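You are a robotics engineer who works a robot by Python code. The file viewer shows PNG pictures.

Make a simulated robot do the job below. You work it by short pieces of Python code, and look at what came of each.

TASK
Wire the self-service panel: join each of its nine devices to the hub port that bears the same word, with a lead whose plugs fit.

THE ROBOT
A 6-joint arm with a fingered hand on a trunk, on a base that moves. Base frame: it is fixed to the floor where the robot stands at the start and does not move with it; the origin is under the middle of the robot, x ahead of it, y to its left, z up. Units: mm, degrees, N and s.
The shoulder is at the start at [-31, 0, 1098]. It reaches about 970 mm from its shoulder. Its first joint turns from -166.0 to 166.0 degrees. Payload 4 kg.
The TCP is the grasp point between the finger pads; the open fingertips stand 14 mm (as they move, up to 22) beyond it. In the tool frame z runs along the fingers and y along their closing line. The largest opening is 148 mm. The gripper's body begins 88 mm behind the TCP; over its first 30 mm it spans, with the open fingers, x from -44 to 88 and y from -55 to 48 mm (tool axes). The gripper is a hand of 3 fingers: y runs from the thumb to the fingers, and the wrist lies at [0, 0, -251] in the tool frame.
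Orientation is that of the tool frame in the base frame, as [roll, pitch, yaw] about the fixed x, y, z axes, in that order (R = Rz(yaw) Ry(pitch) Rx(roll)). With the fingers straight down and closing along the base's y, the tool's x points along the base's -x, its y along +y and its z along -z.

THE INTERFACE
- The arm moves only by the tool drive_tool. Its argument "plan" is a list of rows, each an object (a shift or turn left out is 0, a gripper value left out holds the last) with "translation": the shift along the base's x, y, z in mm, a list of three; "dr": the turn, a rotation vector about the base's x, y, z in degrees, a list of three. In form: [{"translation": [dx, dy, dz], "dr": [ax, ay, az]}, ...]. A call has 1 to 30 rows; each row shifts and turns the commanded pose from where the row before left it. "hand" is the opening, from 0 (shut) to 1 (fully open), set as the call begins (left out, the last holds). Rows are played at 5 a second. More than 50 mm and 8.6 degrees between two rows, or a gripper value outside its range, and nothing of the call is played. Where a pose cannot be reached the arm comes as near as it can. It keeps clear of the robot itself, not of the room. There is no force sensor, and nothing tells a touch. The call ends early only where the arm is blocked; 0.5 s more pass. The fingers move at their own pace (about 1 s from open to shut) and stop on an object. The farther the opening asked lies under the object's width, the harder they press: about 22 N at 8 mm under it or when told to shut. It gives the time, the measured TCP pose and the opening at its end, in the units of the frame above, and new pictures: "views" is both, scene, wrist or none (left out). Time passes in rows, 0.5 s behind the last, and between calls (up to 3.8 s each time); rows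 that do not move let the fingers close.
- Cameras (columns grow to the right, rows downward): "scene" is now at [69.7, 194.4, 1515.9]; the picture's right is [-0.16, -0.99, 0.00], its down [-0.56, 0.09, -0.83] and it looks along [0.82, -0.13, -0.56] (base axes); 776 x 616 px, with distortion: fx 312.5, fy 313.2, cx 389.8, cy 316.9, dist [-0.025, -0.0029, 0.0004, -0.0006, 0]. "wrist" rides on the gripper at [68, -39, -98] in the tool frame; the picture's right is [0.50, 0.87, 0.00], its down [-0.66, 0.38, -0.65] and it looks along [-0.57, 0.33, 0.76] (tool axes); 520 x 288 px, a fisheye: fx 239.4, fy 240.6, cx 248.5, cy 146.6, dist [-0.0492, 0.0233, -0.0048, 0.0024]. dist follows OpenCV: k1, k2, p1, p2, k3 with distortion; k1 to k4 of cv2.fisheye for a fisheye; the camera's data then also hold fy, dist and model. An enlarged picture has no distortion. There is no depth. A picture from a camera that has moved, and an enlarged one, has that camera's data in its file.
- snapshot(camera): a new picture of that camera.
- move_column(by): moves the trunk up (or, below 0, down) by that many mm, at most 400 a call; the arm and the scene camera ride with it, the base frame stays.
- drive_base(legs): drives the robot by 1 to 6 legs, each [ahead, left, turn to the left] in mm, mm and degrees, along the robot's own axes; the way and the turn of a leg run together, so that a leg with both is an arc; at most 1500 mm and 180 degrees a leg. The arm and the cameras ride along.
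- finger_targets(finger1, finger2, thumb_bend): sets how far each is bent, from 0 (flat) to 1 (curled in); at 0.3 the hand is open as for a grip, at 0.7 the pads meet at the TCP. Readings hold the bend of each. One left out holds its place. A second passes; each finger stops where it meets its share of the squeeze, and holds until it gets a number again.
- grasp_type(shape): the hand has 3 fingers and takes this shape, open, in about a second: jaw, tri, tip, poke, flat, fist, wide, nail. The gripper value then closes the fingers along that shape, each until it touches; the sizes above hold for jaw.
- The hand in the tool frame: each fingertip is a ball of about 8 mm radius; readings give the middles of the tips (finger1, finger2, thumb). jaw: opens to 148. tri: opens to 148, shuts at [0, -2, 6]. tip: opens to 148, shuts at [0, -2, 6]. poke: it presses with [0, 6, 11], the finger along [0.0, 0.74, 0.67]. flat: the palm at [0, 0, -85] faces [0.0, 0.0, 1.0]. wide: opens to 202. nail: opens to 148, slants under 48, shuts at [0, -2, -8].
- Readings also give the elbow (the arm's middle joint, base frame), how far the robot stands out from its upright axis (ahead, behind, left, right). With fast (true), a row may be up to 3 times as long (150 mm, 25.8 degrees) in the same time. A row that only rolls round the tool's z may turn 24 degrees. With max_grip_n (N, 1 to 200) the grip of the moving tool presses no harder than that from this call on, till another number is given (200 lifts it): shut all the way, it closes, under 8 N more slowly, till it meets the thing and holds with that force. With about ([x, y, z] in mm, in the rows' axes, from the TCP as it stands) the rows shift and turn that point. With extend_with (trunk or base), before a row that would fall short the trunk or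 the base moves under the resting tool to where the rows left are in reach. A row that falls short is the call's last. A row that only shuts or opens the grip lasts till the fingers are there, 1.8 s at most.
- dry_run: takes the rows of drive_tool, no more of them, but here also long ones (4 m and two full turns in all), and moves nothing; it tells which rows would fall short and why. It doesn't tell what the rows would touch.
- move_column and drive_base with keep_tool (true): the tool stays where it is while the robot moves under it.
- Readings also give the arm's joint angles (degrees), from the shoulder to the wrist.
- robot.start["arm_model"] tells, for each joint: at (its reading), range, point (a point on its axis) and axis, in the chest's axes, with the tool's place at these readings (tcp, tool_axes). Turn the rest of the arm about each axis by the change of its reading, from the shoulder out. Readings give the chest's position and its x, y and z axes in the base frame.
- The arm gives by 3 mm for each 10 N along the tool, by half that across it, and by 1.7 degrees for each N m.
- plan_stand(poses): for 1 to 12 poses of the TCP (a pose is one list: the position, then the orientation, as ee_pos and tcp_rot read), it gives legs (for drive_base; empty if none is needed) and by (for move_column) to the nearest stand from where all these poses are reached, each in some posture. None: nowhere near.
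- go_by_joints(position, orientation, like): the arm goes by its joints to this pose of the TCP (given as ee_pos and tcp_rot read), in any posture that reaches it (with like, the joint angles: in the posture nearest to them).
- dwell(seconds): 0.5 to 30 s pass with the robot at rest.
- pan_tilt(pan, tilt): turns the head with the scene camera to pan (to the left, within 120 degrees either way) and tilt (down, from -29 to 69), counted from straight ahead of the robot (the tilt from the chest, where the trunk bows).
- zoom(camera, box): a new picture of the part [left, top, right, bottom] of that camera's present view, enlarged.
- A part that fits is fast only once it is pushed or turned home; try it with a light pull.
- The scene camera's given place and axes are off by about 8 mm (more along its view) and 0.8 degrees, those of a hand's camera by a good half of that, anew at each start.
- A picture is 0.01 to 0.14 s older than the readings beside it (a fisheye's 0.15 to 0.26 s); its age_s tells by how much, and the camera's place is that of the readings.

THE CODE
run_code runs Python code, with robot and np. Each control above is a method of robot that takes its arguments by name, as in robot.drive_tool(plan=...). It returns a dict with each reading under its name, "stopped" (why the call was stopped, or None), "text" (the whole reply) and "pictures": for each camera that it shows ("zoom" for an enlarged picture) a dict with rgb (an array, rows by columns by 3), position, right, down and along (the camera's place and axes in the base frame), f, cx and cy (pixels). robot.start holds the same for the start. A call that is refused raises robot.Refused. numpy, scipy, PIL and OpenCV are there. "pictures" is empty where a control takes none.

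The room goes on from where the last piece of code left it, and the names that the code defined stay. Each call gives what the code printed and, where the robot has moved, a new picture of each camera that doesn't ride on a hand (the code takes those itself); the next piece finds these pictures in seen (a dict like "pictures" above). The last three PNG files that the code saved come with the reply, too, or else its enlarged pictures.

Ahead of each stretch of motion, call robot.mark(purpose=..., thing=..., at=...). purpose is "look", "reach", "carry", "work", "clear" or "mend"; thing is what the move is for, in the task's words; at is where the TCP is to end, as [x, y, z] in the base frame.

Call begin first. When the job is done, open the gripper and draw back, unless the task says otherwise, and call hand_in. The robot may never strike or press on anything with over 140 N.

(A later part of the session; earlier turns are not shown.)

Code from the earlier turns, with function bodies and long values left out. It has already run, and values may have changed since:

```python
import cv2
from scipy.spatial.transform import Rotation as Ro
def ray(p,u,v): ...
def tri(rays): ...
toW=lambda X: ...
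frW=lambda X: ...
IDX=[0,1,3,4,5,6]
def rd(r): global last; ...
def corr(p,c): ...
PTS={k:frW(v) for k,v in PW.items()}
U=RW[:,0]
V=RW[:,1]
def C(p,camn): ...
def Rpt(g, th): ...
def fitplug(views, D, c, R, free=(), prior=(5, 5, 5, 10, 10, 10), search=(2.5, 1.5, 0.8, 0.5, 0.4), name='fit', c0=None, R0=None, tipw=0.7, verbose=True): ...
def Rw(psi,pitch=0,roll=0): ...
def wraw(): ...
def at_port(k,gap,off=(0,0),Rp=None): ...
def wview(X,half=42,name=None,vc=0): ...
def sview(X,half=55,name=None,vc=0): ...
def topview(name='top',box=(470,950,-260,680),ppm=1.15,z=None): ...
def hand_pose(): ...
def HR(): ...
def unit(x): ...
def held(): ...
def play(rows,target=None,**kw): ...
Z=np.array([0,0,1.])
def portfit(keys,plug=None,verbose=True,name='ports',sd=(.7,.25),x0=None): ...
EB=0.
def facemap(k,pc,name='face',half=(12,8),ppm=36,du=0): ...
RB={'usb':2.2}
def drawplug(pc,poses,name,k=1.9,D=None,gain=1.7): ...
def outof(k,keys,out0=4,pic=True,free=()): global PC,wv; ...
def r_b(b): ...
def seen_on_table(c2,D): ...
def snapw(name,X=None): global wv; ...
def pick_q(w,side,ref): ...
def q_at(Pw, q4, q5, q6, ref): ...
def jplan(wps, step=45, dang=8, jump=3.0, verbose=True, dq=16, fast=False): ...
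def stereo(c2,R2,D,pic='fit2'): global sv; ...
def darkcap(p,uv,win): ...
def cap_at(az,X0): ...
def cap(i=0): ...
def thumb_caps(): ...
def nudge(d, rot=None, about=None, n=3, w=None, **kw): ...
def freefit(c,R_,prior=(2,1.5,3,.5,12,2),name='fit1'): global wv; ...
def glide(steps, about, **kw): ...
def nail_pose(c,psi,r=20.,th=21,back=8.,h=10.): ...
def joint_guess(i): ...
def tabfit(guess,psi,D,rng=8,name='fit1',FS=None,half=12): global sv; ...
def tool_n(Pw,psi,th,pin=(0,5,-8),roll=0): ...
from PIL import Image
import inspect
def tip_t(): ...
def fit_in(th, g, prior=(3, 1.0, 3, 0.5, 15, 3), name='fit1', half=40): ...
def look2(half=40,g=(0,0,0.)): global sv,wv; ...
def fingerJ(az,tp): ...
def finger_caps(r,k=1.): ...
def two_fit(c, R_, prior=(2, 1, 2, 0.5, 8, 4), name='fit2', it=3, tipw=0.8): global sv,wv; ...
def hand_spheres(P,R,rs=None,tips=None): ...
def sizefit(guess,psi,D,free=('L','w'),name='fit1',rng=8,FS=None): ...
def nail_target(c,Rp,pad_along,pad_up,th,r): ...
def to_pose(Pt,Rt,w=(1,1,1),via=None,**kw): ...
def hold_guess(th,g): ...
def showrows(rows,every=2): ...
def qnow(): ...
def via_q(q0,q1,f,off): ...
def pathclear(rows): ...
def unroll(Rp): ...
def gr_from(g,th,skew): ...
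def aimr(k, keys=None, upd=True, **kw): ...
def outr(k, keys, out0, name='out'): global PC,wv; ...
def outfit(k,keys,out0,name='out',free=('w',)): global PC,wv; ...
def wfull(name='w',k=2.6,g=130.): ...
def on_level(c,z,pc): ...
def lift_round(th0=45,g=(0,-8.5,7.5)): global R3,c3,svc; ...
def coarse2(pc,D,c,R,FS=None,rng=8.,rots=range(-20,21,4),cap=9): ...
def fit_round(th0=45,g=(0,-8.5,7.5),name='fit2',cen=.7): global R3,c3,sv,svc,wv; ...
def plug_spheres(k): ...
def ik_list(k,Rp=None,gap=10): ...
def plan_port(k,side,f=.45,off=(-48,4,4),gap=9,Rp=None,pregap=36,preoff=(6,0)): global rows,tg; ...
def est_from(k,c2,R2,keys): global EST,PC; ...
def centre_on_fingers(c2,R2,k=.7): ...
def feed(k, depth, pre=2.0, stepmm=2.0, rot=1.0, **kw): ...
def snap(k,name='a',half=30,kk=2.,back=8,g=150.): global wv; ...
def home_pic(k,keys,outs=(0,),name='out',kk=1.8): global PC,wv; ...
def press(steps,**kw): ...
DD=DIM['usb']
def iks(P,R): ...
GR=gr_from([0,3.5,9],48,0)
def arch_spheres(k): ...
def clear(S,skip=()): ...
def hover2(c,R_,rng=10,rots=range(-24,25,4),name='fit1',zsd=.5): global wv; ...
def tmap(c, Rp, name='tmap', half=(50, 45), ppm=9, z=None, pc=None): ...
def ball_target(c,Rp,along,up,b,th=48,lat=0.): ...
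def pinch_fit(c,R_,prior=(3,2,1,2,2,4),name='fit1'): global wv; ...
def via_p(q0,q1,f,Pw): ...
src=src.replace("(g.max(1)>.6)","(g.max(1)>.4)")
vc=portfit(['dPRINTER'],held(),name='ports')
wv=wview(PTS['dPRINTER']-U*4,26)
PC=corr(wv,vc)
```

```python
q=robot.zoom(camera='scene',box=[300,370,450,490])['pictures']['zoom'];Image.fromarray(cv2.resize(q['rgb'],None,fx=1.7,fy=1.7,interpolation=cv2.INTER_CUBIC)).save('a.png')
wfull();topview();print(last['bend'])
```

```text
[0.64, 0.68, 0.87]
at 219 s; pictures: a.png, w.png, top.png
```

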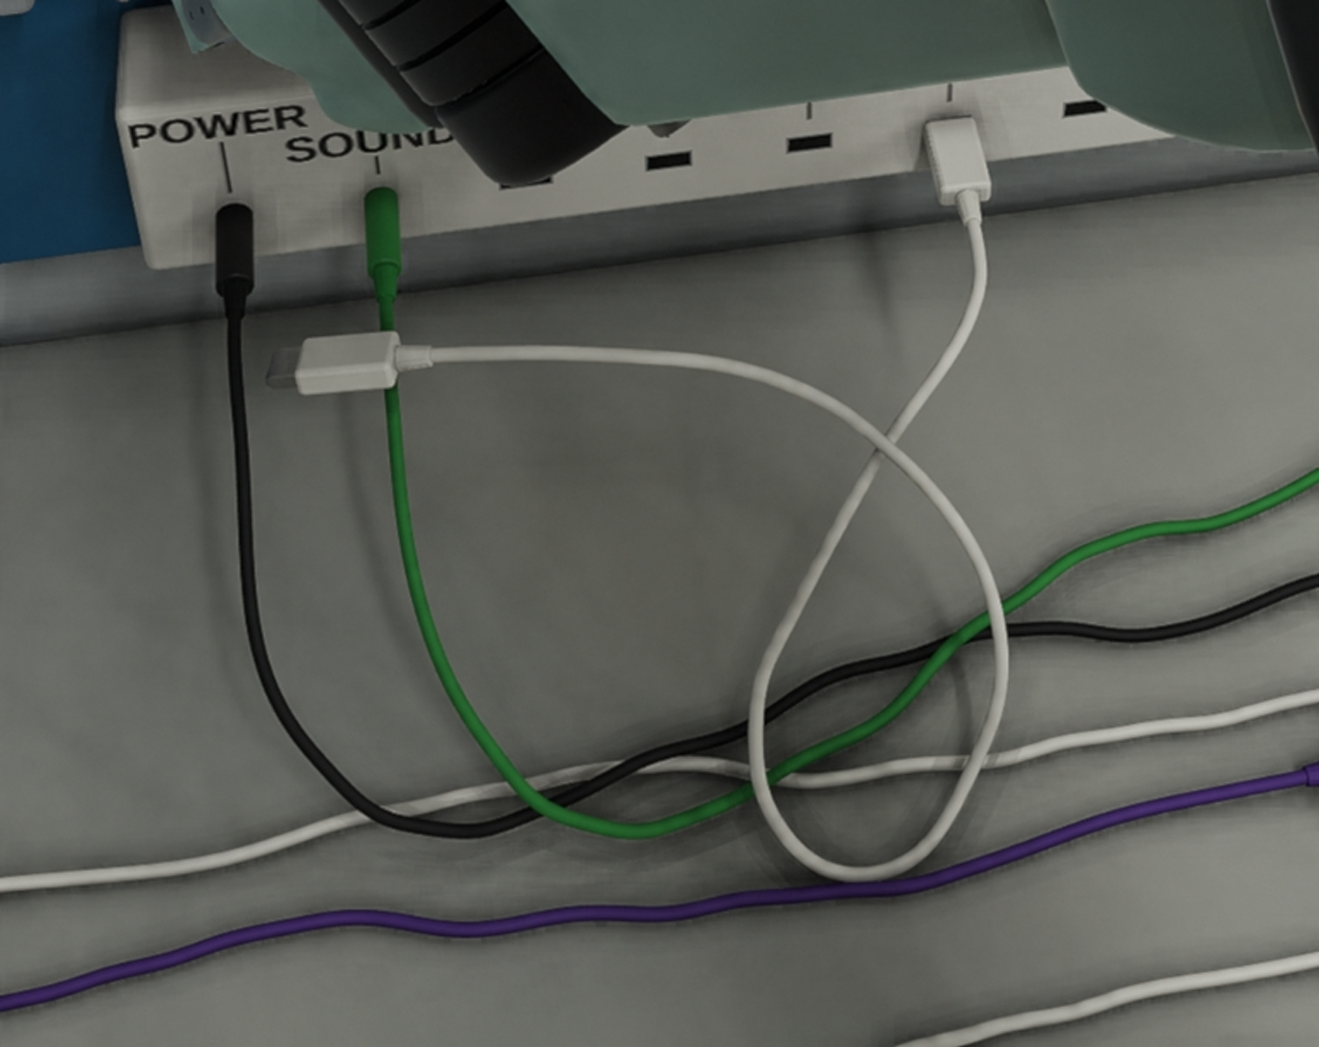

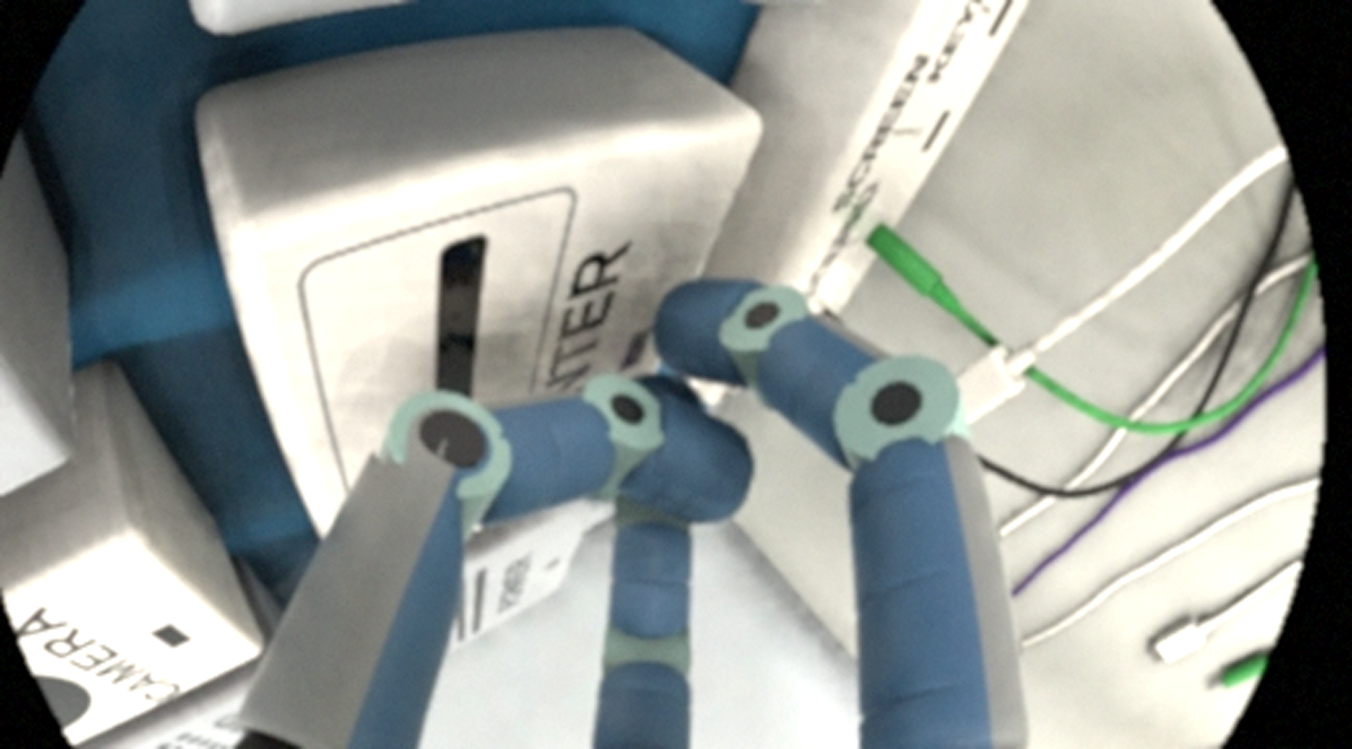

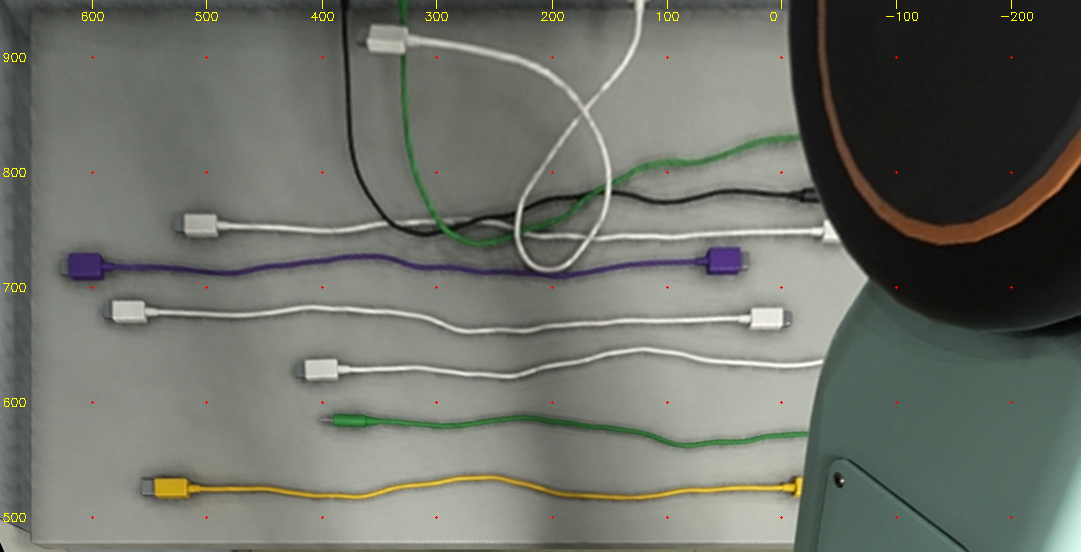

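```python
RB['usb']=2.1
sb=C(robot.snapshot(camera='scene')['pictures']['scene'],'scene');wb=C(wraw(),'wrist')
X0=tri([ray(sb,300+430/8.8,370+357/8.8),ray(wb,1032/2.6,357/2.6)]);print(toW(X0[0]),X0[1:])
c=X0[0]+V*24;sv=sview(c,14);FS=finger_caps(HR(),1.);wv=wview(c,40)
for pit in (0,15):
    R_=Rw(88,pit);c1,R1=coarse2(sv,DD,c,R_,None,rng=8,rots=range(-8,9,2))
    c2,R2,_=fitplug([(sv,None)],DD,c1,R1,prior=(3,3,3,15,15,10),name='fit1',search=(1.5,1,.8,.5),tipw=.7)
drawplug(wv,[(c2,R2)],'a',k=1.6,gain=1.3)
```

```text
[821.  311.2 898.4] ([np.float64(0.780274217630499), np.float64(0.7802742176306385)],)
fit c [822.71, 334.51, 895.57] rpy [11.9, 7.3, 80.5] {} n [128] sd [1.56, 0.1, 1.89, 0.91, 0.66, 0.74]
fit c [822.81, 334.51, 895.46] rpy [11.8, 7.3, 80.4] {} n [128] sd [1.57, 0.1, 1.91, 0.91, 0.66, 0.74]
at 219 s; pictures: fit1.png, a.png
```

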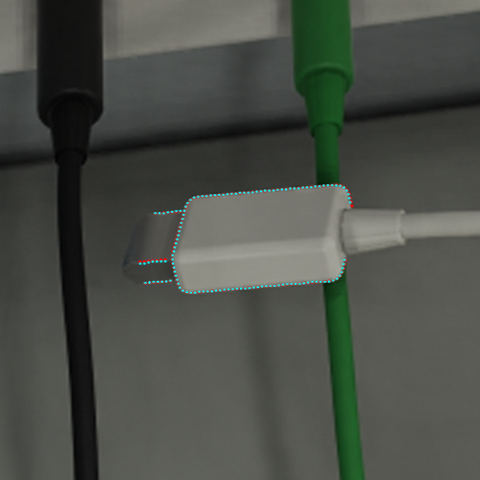

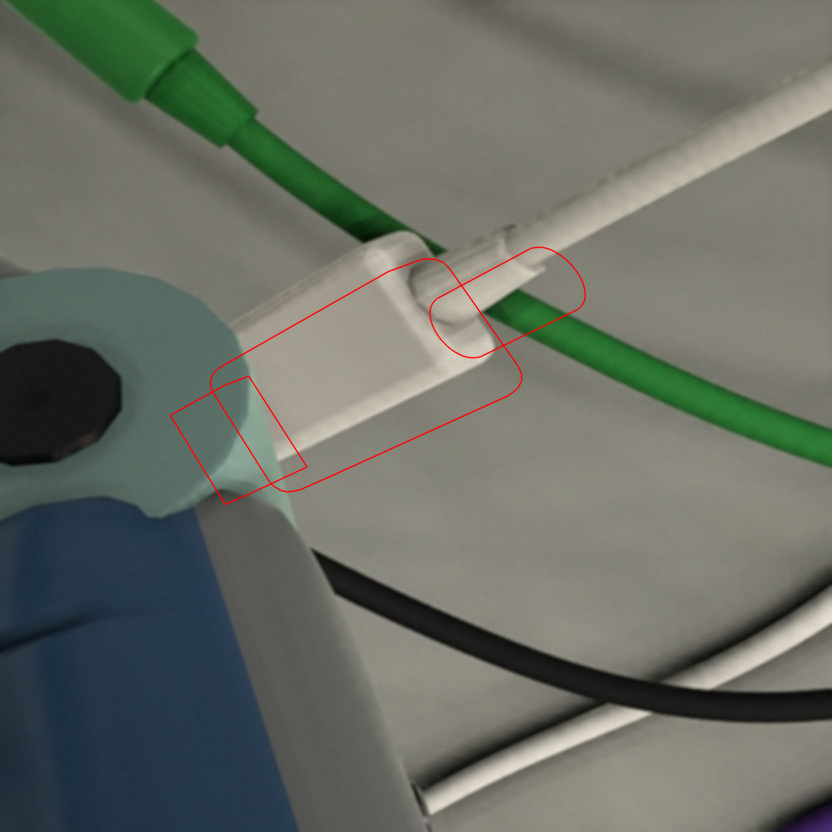

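```python
ca,Ra=coarse2(wv,DD,c2,R2,FS,rng=9,rots=[0])
X=tri([(wv['position'],unit(ca-wv['position'])),(sv['position'],unit(c2-sv['position']))]);print(toW(X[0]),X[1:])
cH,RH,_=fitplug([(wv,FS),(sv,None)],DD,X[0],R2,prior=(3,3,3,5,5,5),name='fit2',search=(1.5,1,.8,.5),tipw=.7)
def ball_g(c,Rp,along,up,b,th,g):
    # ball pinch with the finger at azimuth g curled in front, square to the plug's own axes
    R=Rp@Rpt(g,th);e=np.array([np.cos(np.radians(g)),np.sin(np.radians(g)),0])
    return c+Rp[:,0]*along+Rp[:,2]*up-R@(-e*r_b(b)/2+[0,0,6.]),R
for g,rs in ((30,(-12,21,21)),(-90,(21,21,-12))):
  for th in (42,48):
    for yaw in (0,-10):
        Rp=Ro.from_rotvec(Z*np.radians(yaw)).as_matrix()@RH;P,R=ball_g(cH,Rp,-2,0.5,.63,th,g)
        print(g,th,yaw,iks(P,R),{k:v for k,v in clear(hand_spheres(P,R,rs)).items() if v<30})
Rg=Rpt(30,48).T;GRs=GR;GR=(Rg@[3,0,0]+np.array([-6.5,-3.7,6]),Rg);print(ik_list('dPRINTER'),{k:v for k,v in clear(hand_spheres(*at_port('dPRINTER',-8),(-12,15,15))).items() if v<40});GR=GRs
print(np.round(qnow()[IDX]))
```

```text
[826.8 335.5 891.5] ([np.float64(0.8463171211849113), np.float64(0.846317121184813)],)
fit c [826.18, 334.87, 891.35] rpy [10.9, 7.1, 80.7] {} n [33, 129] sd [0.12, 0.05, 0.15, 0.77, 0.52, 0.59]
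30 42 0 [[-7, 47, 70, 42, 59, -31], [-7, 47, 70, -138, -59, 149]] {'hub': 10.1, 'low': 4.9, 'up': -4.1, 'plugs': -8.7, 'arch': 7.5}
30 42 -10 [[-8, 43, 78, 46, 50, -28], [-8, 43, 78, -134, -50, 152]] {'hub': 19.1, 'low': 25.8, 'up': 21.3, 'plugs': -8.8, 'arch': 9.7}
30 48 0 [[-6, 47, 73, 50, 59, -39], [-6, 47, 73, -130, -59, 141]] {'hub': 11.4, 'low': 6.1, 'up': 3.2, 'plugs': -8.8, 'arch': 7.5}
30 48 -10 [[-6, 43, 82, 56, 50, -37], [-6, 43, 82, -124, -50, 143]] {'hub': 20.8, 'plugs': -8.7, 'arch': 9.8}
-90 42 0 [[-7, 47, 70, 42, 59, 89], [-7, 47, 70, -138, -59, -91]] {'hub': 10.1, 'low': -16.0, 'up': -4.1, 'wall': 4.0, 'plugs': -8.7, 'arch': 7.5}
-90 42 -10 [[-8, 43, 78, 46, 50, 92], [-8, 43, 78, -134, -50, -88]] {'hub': 19.1, 'low': -16.0, 'up': 21.3, 'wall': 12.1, 'plugs': -8.8, 'arch': 9.7}
-90 48 0 [[-6, 47, 73, 50, 59, 81], [-6, 47, 73, -130, -59, -99]] {'hub': 11.4, 'low': -16.0, 'up': 3.2, 'wall': 6.8, 'plugs': -8.8, 'arch': 7.5}
-90 48 -10 [[-6, 43, 82, 56, 50, 83], [-6, 43, 82, -124, -50, -97]] {'hub': 20.8, 'low': -16.0, 'wall': 17.0, 'plugs': -8.7, 'arch': 9.8}
[[-27, 26, 101, -91, 23, 168], [-27, 26, 101, 89, -23, -12]] {'low': 7.4, 'up': 34.7}
[-20.  25. 101.  68.  -9. 138.]
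at 219 s; pictures: fit2.png
```

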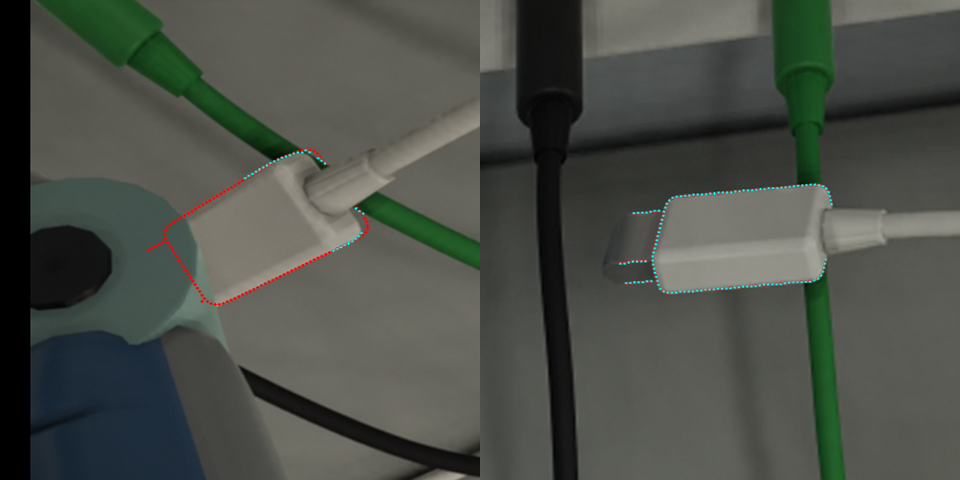

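```python
robot.mark(purpose='mend',thing='white lead, plug for the PRINTER device',at=frW([822,312,900]).tolist())
press([[-10,0,0],[-25,0,0],[-20,0,0]])
r=rd(robot.finger_targets(finger1=.83,finger2=.62,thumb_bend=.62));print(r['fingertips'],r['bend'])
Rb=Rw(78,7,0);cBoot=cH-RH[:,0]*21.5
pk=ball_g(cBoot,Rb,0,0,.62,42,30);hv=ball_g(cBoot,Rb,-2,20,.62,42,30);RS=(-12,23,23)
print(iks(*pk),{k:v for k,v in clear(hand_spheres(*pk)).items() if v<40})
q0=qnow();q1=pick_q(hv,1,np.array([-7,45,0,75,45,55,-30.]))
rows=jplan([via_p(q0,q1,.3,(775,322,995)),via_p(q0,q1,.7,(778,322,962)),q1]);print(pathclear(rows))
```

```text
t 220.6 asked [-55, 0, 0] got [-54.6, 1.0, -1.2] None [[11.9, 7.2, 5.2], [-8.3, 10.8, 4.8], [0.2, 16.3, -16.9]]
[[3.6, -7.8, -1.6], [-18.4, 11.2, 6.0], [0.3, -0.2, -14.1]] [0.75, 0.62, 0.88]
[[-7, 40, 84, 48, 45, -44], [-7, 40, 84, -132, -45, 136]] {'hub': 18.2, 'low': 35.4, 'plugs': 2.7, 'arch': 3.5}
rows 28 max 22 7.9 clear {'hub': 18.0, 'low': 27.7, 'plugs': 16.3, 'arch': 21.7} q [[-23, 19, 112, 51, -13, 157], [-19, 16, 114, 49, 5, 98], [-12, 24, 103, 48, 29, 18], [-7, 38, 84, 46, 46, -42]]
path [[821, 323, 1008], [812, 322, 1007], [803, 321, 1005], [797, 319, 1005], [777, 327, 996], [769, 325, 990], [765, 324, 984], [765, 324, 978], [768, 323, 973], [773, 323, 967], [778, 322, 961], [786, 322, 955], [796, 322, 947], [811, 321, 936], [824, 320, 926]]
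dry: every row is in reach
{'hub': 18.0, 'low': 27.6, 'up': 42.3, 'wall': 66.5, 'shelf': 212.4, 'table': 125.6, 'lwall': 294.1, 'tray': 443.4, 'plugs': 16.3, 'arch': 21.7}
at 222 s; pictures: scene
```

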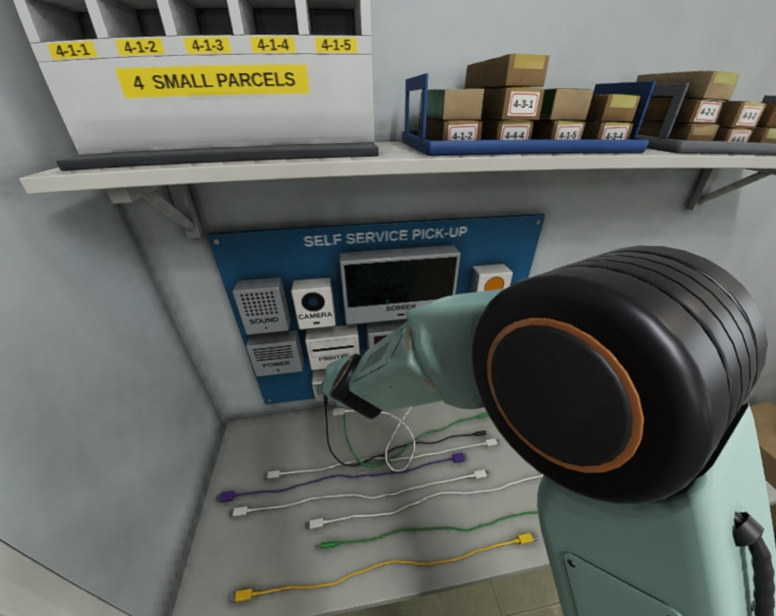

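```python
r=rd(robot.finger_targets(finger1=.6,thumb_bend=.58));print(r['fingertips'],r['bend'])
if r['fingertips'][2][1]<-20:
    r=rd(robot.finger_targets(finger1=.83,thumb_bend=.62));print(r['fingertips'],r['bend'])
wfull()
```

```text
[[23.1, 12.9, 5.8], [-18.4, 11.2, 6.0], [-0.1, -32.3, 5.9]] [0.6, 0.62, 0.57]
[[-8.1, -5.9, -12.7], [-18.4, 11.2, 6.0], [0.1, -23.4, 6.1]] [0.81, 0.62, 0.62]
at 224 s; pictures: scene, w.png
```

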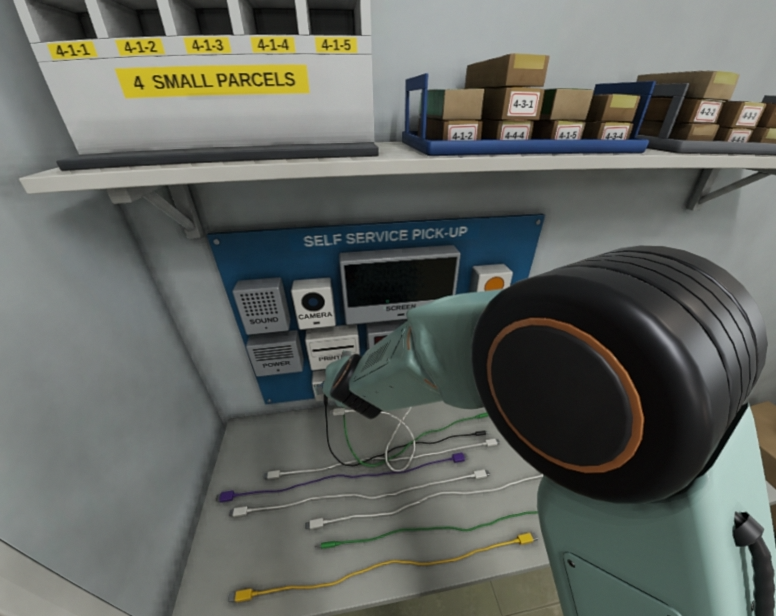

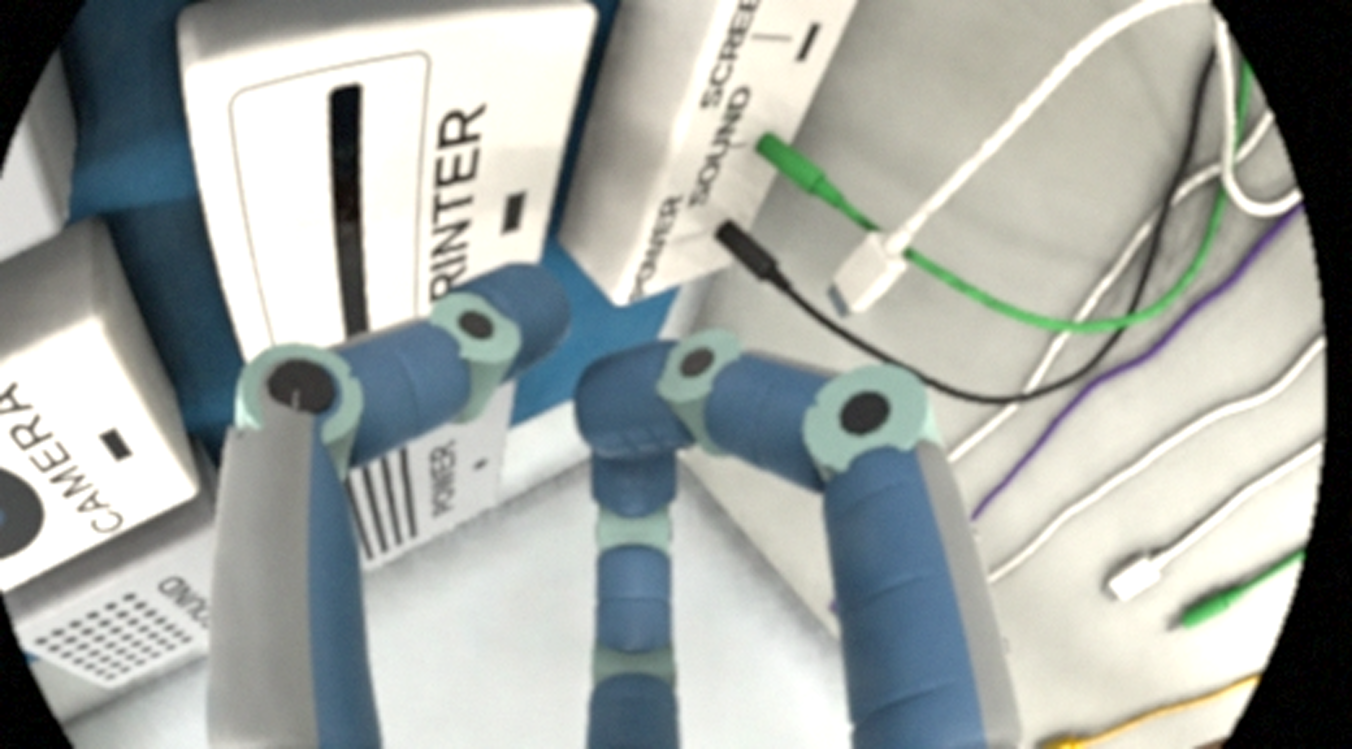

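```python
wv=wview(cH,30);FS=finger_caps(HR(),1.);ca,Ra=coarse2(wv,DD,cH,RH,FS,rng=4,rots=[0])
cH,RH,_=fitplug([(wv,FS),(sv,None)],DD,cH,RH,prior=(3,3,3,5,5,5),name='fit2',search=(2,1.5,1,.8,.5),tipw=.7)
cBoot=cH-RH[:,0]*21.5;hv=ball_g(cBoot,Rb,-2,20,.62,42,30)
q0=qnow();q1=pick_q(hv,1,np.array([-7,45,0,75,45,55,-30.]))
rows=jplan([via_p(q0,q1,.3,(780,322,995)),via_p(q0,q1,.7,(782,322,962)),q1],dang=8.4,verbose=False);pc_=pathclear(rows);print(len(rows),pc_)
assert min(pc_.values())>12
play(rows,hv);print(last['fingertips'])
def air_fit(c,R_,name='fit1',prior=(3,3,3,6,6,6)):
    global wv
    wv=wview(c,50);FS=finger_caps(HR(),.95);c1,R1=coarse2(wv,DD,c,R_,FS,rng=5,rots=range(-6,7,3))
    c2,R2,_=fitplug([(wv,FS)],DD,c1,R1,prior=prior,name=name,search=(1.5,1,.8,.5),tipw=.5,c0=c,R0=R_)
    P,R=hand_pose();print('tips in plug',np.round((tip_t()@R.T+P-c2)@R2,1).tolist());return c2,R2
c2,R2=air_fit(cH,RH);wfull()
```

```text
fit c [826.81, 334.93, 890.58] rpy [10.7, 7.2, 80.5] {} n [84, 129] sd [0.05, 0.05, 0.09, 0.55, 0.54, 0.32]
26 {'hub': 17.4, 'low': 27.2, 'up': 41.7, 'wall': 65.9, 'shelf': 212.1, 'table': 124.8, 'lwall': 294.1, 'tray': 443.0, 'plugs': 15.5, 'arch': 20.8}
t 229.9 at [824.4 319.1 926.3] err [-0.2 -1.1  1.4] [0.53, 0.32, -0.05] q [ -7.  38.  84.  46.  47. -42.] bend [0.83, 0.62, 0.62]
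[[-10.4, -5.2, -14.3], [-18.4, 11.2, 6.0], [0.1, -23.4, 6.1]]
fit c [826.7, 334.32, 889.02] rpy [12.9, 6.3, 82.0] {} n [110] sd [0.26, 0.09, 0.45, 1.19, 0.96, 0.62]
tips in plug [[-37.4, 9.7, 36.2], [-24.3, -12.0, 26.1], [-22.5, 26.1, 17.1]]
at 230 s; pictures: scene, fit2.png, fit1.png, w.png
```

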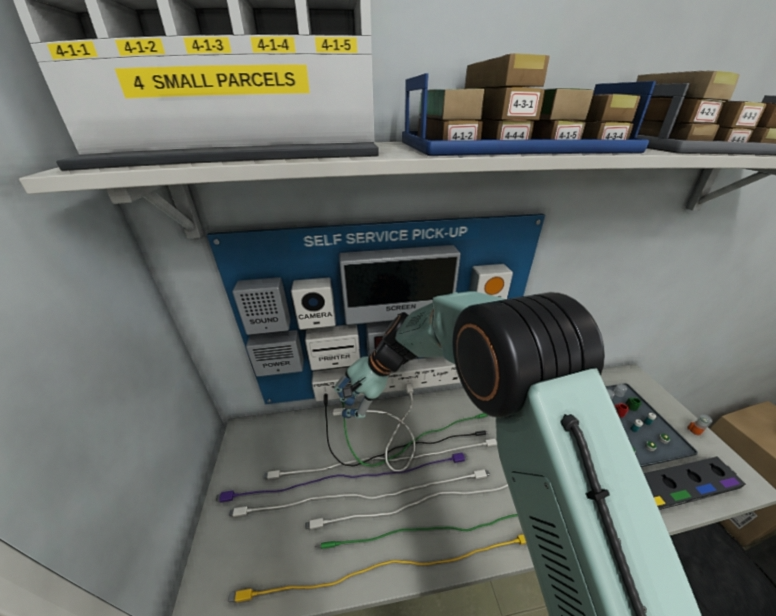

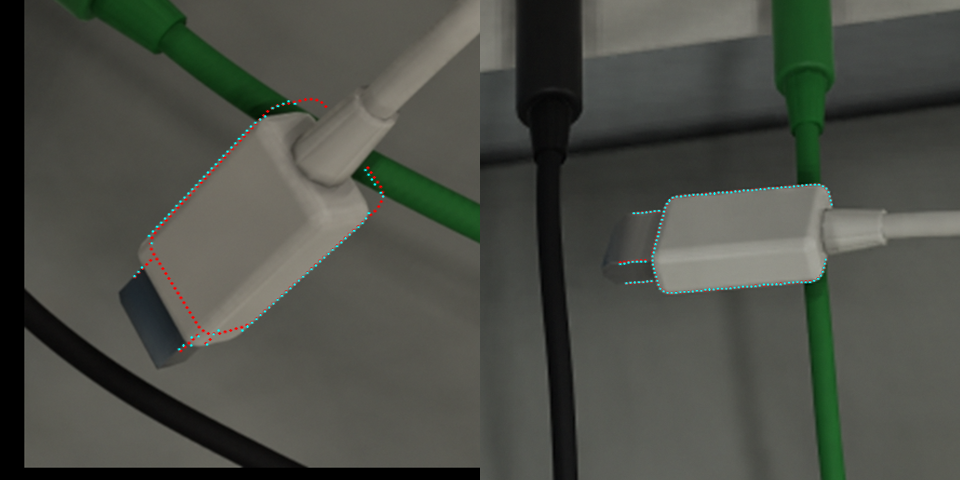

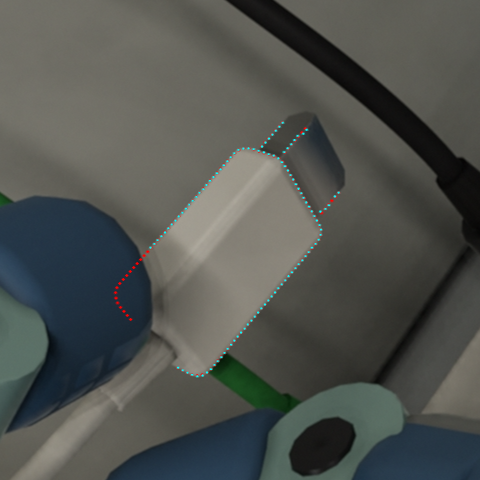

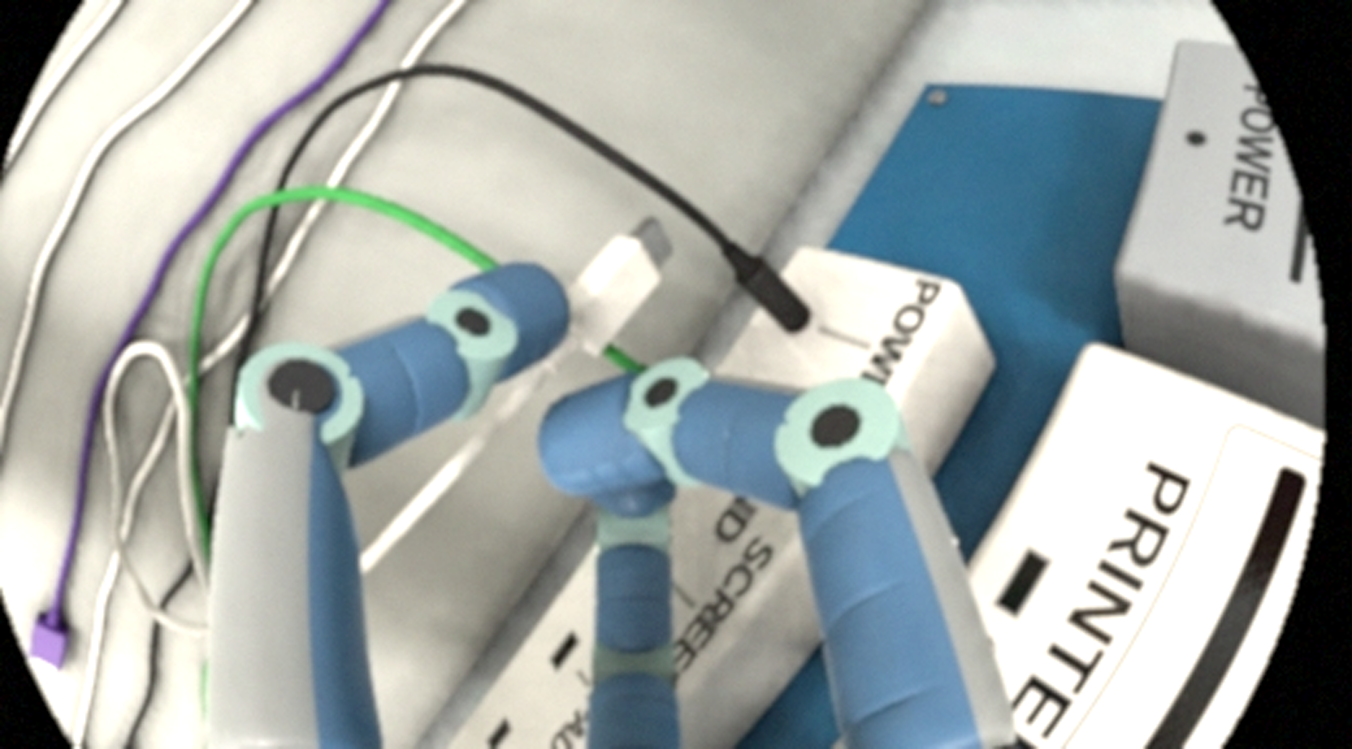

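```python
import inspect
s=robot.snapshot(camera='scene');Image.fromarray(s['pictures']['scene']['rgb']).resize((1164,924),Image.BICUBIC).save('s.png')
w=robot.snapshot(camera='wrist');Image.fromarray(w['pictures']['wrist']['rgb']).resize((1300,720),Image.BICUBIC).save('w.png')
print(s['text'][:1500])
```

```text
taken
at 230 s; pictures: s.png, w.png
```

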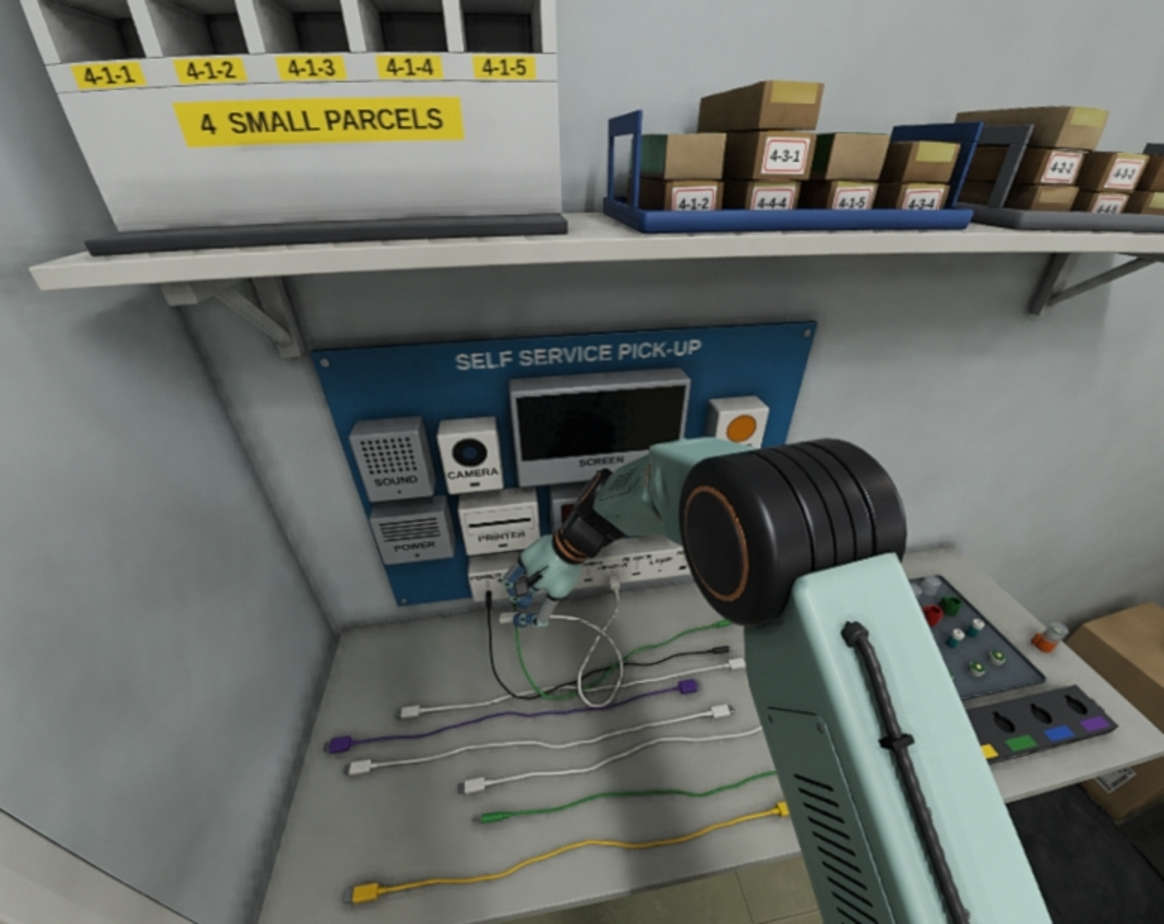

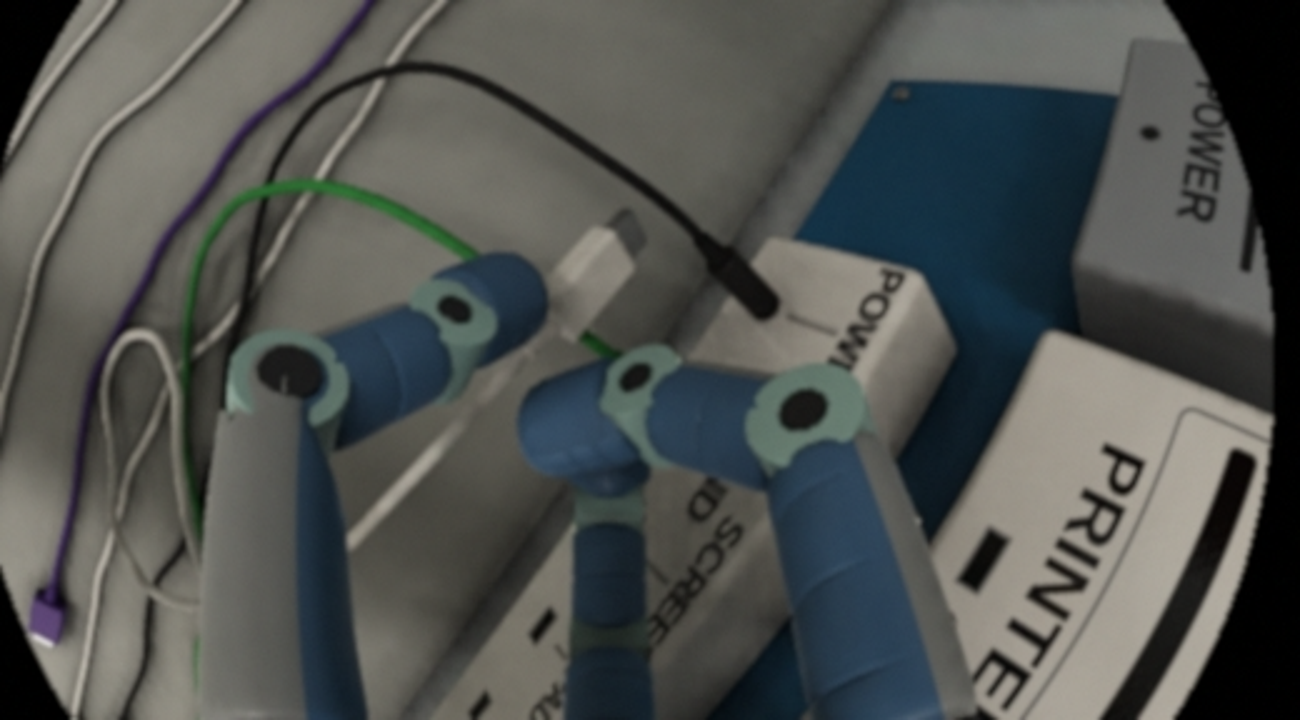

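```python
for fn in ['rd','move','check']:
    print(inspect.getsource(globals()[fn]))
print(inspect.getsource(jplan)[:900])
print(last['fingertips'],last['bend'],toW(last['ee_pos']))
c2,R2=air_fit(c2,R2)
Pt,Rt=ball_g(c2-R2[:,0]*21.5, Rw(78,7,0), 0, 0, .62, 42, 30)
P,R=hand_pose();print(toW(Pt-P),np.degrees(toW(Ro.from_matrix(Rt@R.T).as_rotvec())))
print(clear(hand_spheres(Pt,Rt)))
print(np.round((tip_t()@Rt.T+Pt-c2)@R2,1))
print([ (b,round(r_b(b),1)) for b in (.6,.62,.64,.65,.66,.67,.68,.69,.7,.72,.75,.8,.84)])
```

```text
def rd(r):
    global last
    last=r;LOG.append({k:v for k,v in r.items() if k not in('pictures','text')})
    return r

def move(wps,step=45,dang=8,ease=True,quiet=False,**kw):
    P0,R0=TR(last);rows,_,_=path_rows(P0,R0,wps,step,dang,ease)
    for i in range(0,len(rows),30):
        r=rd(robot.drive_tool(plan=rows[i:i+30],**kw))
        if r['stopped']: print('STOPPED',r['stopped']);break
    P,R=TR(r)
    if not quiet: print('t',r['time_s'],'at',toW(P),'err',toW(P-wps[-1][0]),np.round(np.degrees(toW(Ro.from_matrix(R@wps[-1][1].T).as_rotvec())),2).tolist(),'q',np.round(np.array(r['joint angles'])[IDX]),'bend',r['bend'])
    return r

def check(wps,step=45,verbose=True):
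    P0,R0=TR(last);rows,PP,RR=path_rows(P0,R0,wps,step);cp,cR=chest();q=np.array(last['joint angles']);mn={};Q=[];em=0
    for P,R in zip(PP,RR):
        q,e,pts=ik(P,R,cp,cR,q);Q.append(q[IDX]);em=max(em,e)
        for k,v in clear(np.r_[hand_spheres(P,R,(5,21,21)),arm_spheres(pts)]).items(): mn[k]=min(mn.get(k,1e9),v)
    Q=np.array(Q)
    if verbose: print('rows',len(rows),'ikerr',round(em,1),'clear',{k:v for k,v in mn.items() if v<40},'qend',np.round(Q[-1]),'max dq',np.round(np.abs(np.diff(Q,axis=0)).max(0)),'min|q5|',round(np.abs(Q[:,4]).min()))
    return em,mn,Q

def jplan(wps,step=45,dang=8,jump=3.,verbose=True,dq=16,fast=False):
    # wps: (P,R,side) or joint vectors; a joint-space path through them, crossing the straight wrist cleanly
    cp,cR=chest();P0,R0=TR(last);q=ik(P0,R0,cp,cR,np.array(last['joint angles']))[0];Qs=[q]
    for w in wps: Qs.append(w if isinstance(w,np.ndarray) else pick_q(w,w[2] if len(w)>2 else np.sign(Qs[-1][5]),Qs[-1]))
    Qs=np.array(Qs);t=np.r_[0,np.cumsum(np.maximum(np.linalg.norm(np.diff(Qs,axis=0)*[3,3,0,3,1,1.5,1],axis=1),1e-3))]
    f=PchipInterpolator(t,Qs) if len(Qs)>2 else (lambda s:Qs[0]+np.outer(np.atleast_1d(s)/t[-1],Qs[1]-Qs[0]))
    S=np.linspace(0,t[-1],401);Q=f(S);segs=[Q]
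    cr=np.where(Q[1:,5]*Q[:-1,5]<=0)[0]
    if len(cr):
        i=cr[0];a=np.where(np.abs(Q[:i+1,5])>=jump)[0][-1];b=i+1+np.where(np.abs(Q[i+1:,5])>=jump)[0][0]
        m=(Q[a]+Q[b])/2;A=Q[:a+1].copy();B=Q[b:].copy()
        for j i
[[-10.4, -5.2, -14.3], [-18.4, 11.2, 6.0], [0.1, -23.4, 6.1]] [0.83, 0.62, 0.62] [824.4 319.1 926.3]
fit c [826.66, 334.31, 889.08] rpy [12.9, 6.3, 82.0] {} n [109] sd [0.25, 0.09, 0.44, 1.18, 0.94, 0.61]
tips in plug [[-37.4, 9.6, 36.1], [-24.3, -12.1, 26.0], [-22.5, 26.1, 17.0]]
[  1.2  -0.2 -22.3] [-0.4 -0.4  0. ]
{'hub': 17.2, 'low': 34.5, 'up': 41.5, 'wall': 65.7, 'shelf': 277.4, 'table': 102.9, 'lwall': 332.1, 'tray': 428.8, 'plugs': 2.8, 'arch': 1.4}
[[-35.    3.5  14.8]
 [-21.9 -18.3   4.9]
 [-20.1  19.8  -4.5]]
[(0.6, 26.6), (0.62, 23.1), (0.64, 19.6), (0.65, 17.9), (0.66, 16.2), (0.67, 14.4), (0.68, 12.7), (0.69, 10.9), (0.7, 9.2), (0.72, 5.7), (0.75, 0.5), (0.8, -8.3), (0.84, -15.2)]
at 230 s; pictures: fit1.png
```

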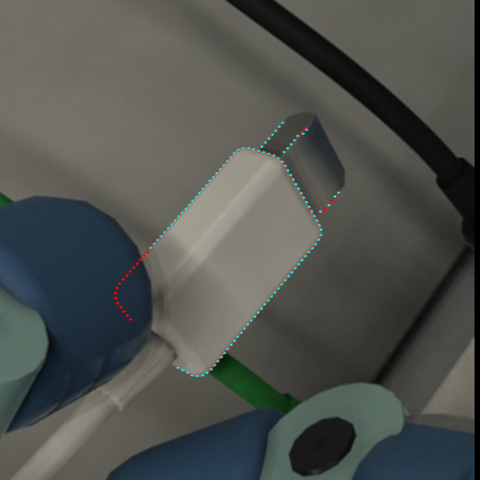

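```python
robot.mark(purpose='mend',thing='white lead, free plug (for PRINTER)',at=Pt.round().tolist())
to_pose(Pt,Rt,w=(1,1.2,1,.6))
c2,R2=air_fit(c2,R2)
look2(40)
```

```text
t 231.0 asked [1.2, -0.2, -22.3] left [-0.9, -0.2, -0.6] [0.1, 0.0, 0.1] None
fit c [826.07, 334.41, 890.47] rpy [13.7, 6.9, 80.5] {} n [110] sd [0.28, 0.08, 0.44, 0.76, 0.75, 0.46]
tips in plug [[-34.6, 1.2, 14.3], [-21.0, -20.4, 4.8], [-20.1, 17.5, -5.2]]
at 231 s; pictures: scene, fit1.png, two.png
```

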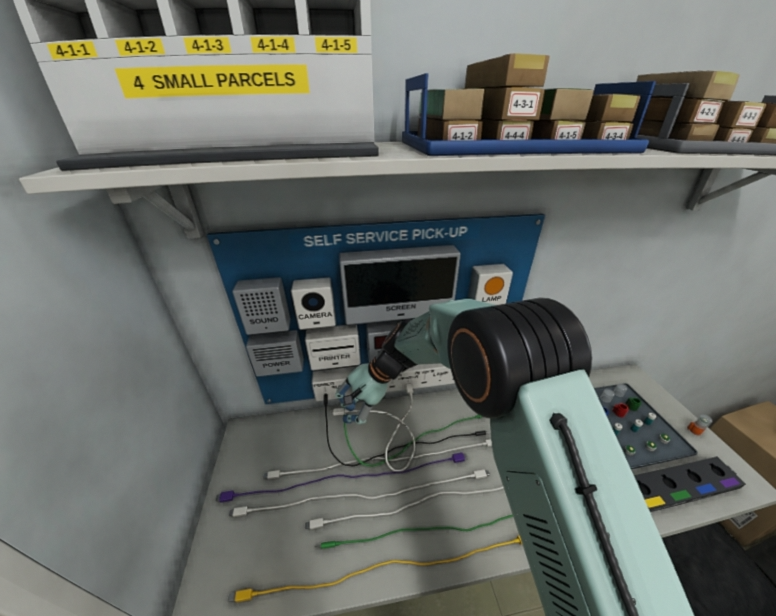

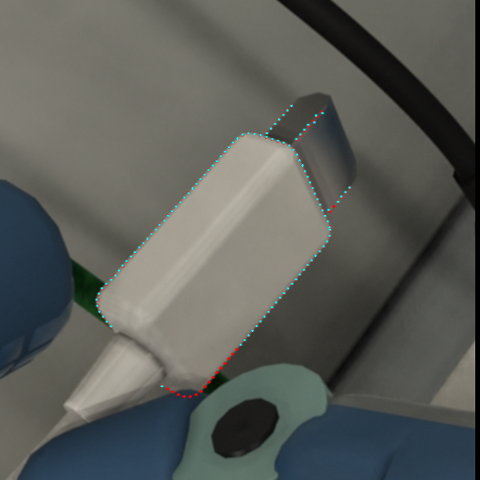

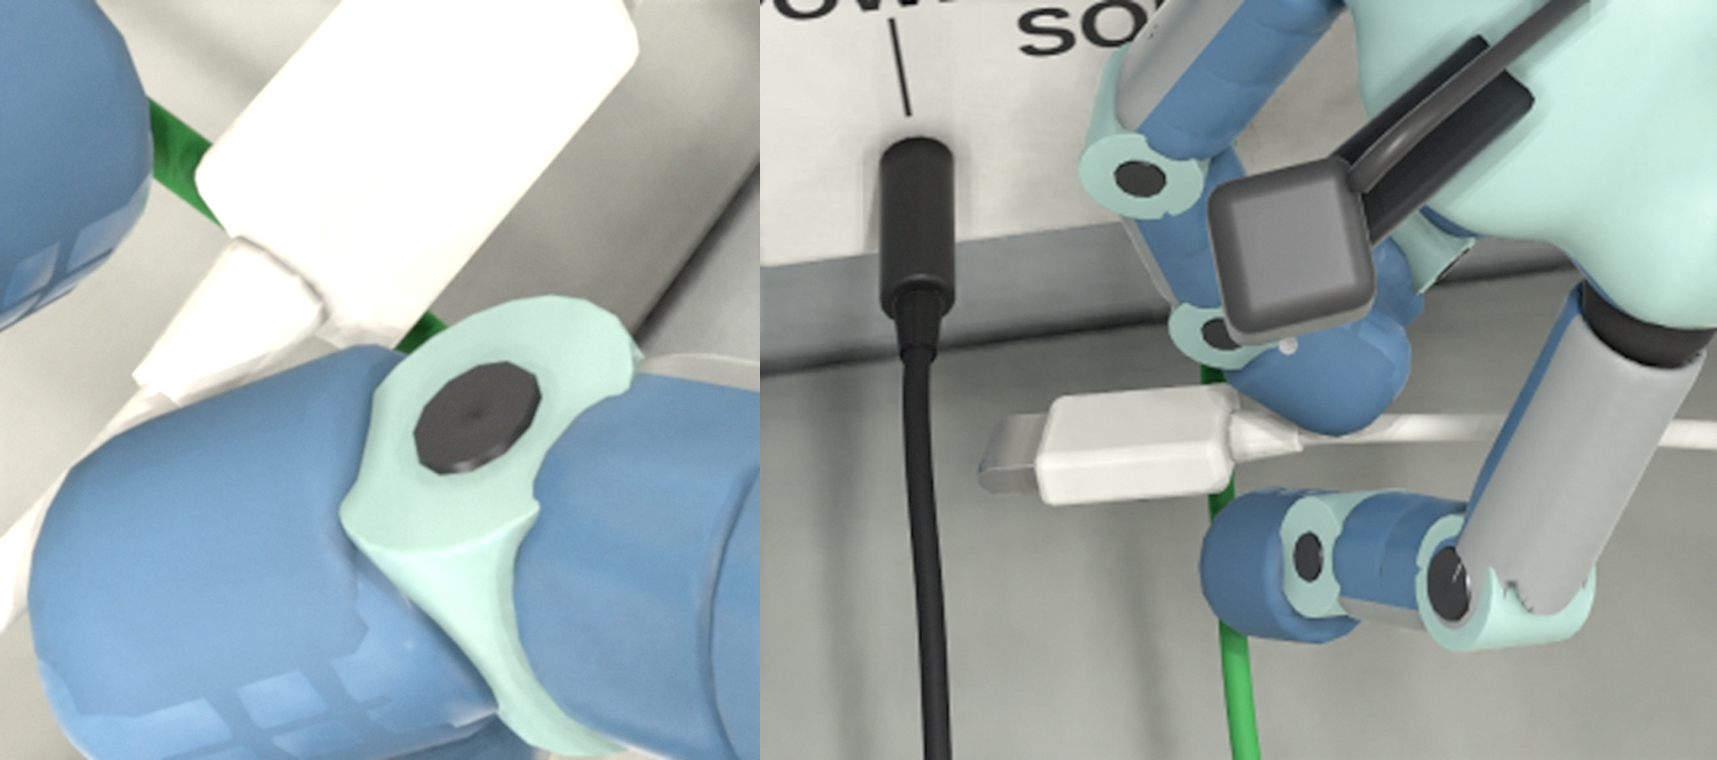

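```python
P,R=hand_pose();Ru=unroll(R2)
def tips_at(b):
    r=r_b(b);return np.array([[r*np.cos(np.radians(a)),r*np.sin(np.radians(a)),6.] for a in (150,-90)])
print('now',np.round((tip_t()@R.T+P-c2)@Ru,1).tolist(),'closed',np.round((tips_at(.682)@R.T+P-c2)@Ru,1).tolist())
m=((tips_at(.682)@R.T+P-c2)@Ru).mean(0);d=Ru@(np.array([-21,0,.9])-m);print(toW(d))
nudge(toW(d),n=1)
c2,R2=air_fit(c2,R2);P,R=hand_pose();Ru=unroll(R2)
print('now',np.round((tip_t()@R.T+P-c2)@Ru,1).tolist(),'closed',np.round((tips_at(.682)@R.T+P-c2)@Ru,1).tolist())
```

```text
now [[-34.6, -2.2, 14.2], [-21.0, -21.0, -0.2], [-20.1, 18.3, -0.9]] closed [[-17.5, -12.9, 2.6], [-16.6, 8.4, 2.7]]
[-2.9 -3.7 -1.3]
t 231.5 got [-3.7, -3.3, -1.0] asked [-2.9, -3.7, -1.3] None [0.83, 0.62, 0.62]
fit c [824.24, 332.7, 890.93] rpy [13.8, 6.8, 80.5] {} n [110] sd [0.32, 0.09, 0.48, 0.74, 0.75, 0.48]
tips in plug [[-36.4, 2.4, 12.3], [-22.7, -19.2, 2.8], [-21.8, 18.7, -7.3]]
now [[-36.4, -0.6, 12.5], [-22.7, -19.4, -1.8], [-21.8, 19.9, -2.6]] closed [[-19.3, -11.3, 1.0], [-18.3, 10.0, 1.0]]
at 232 s; pictures: scene, fit1.png
```

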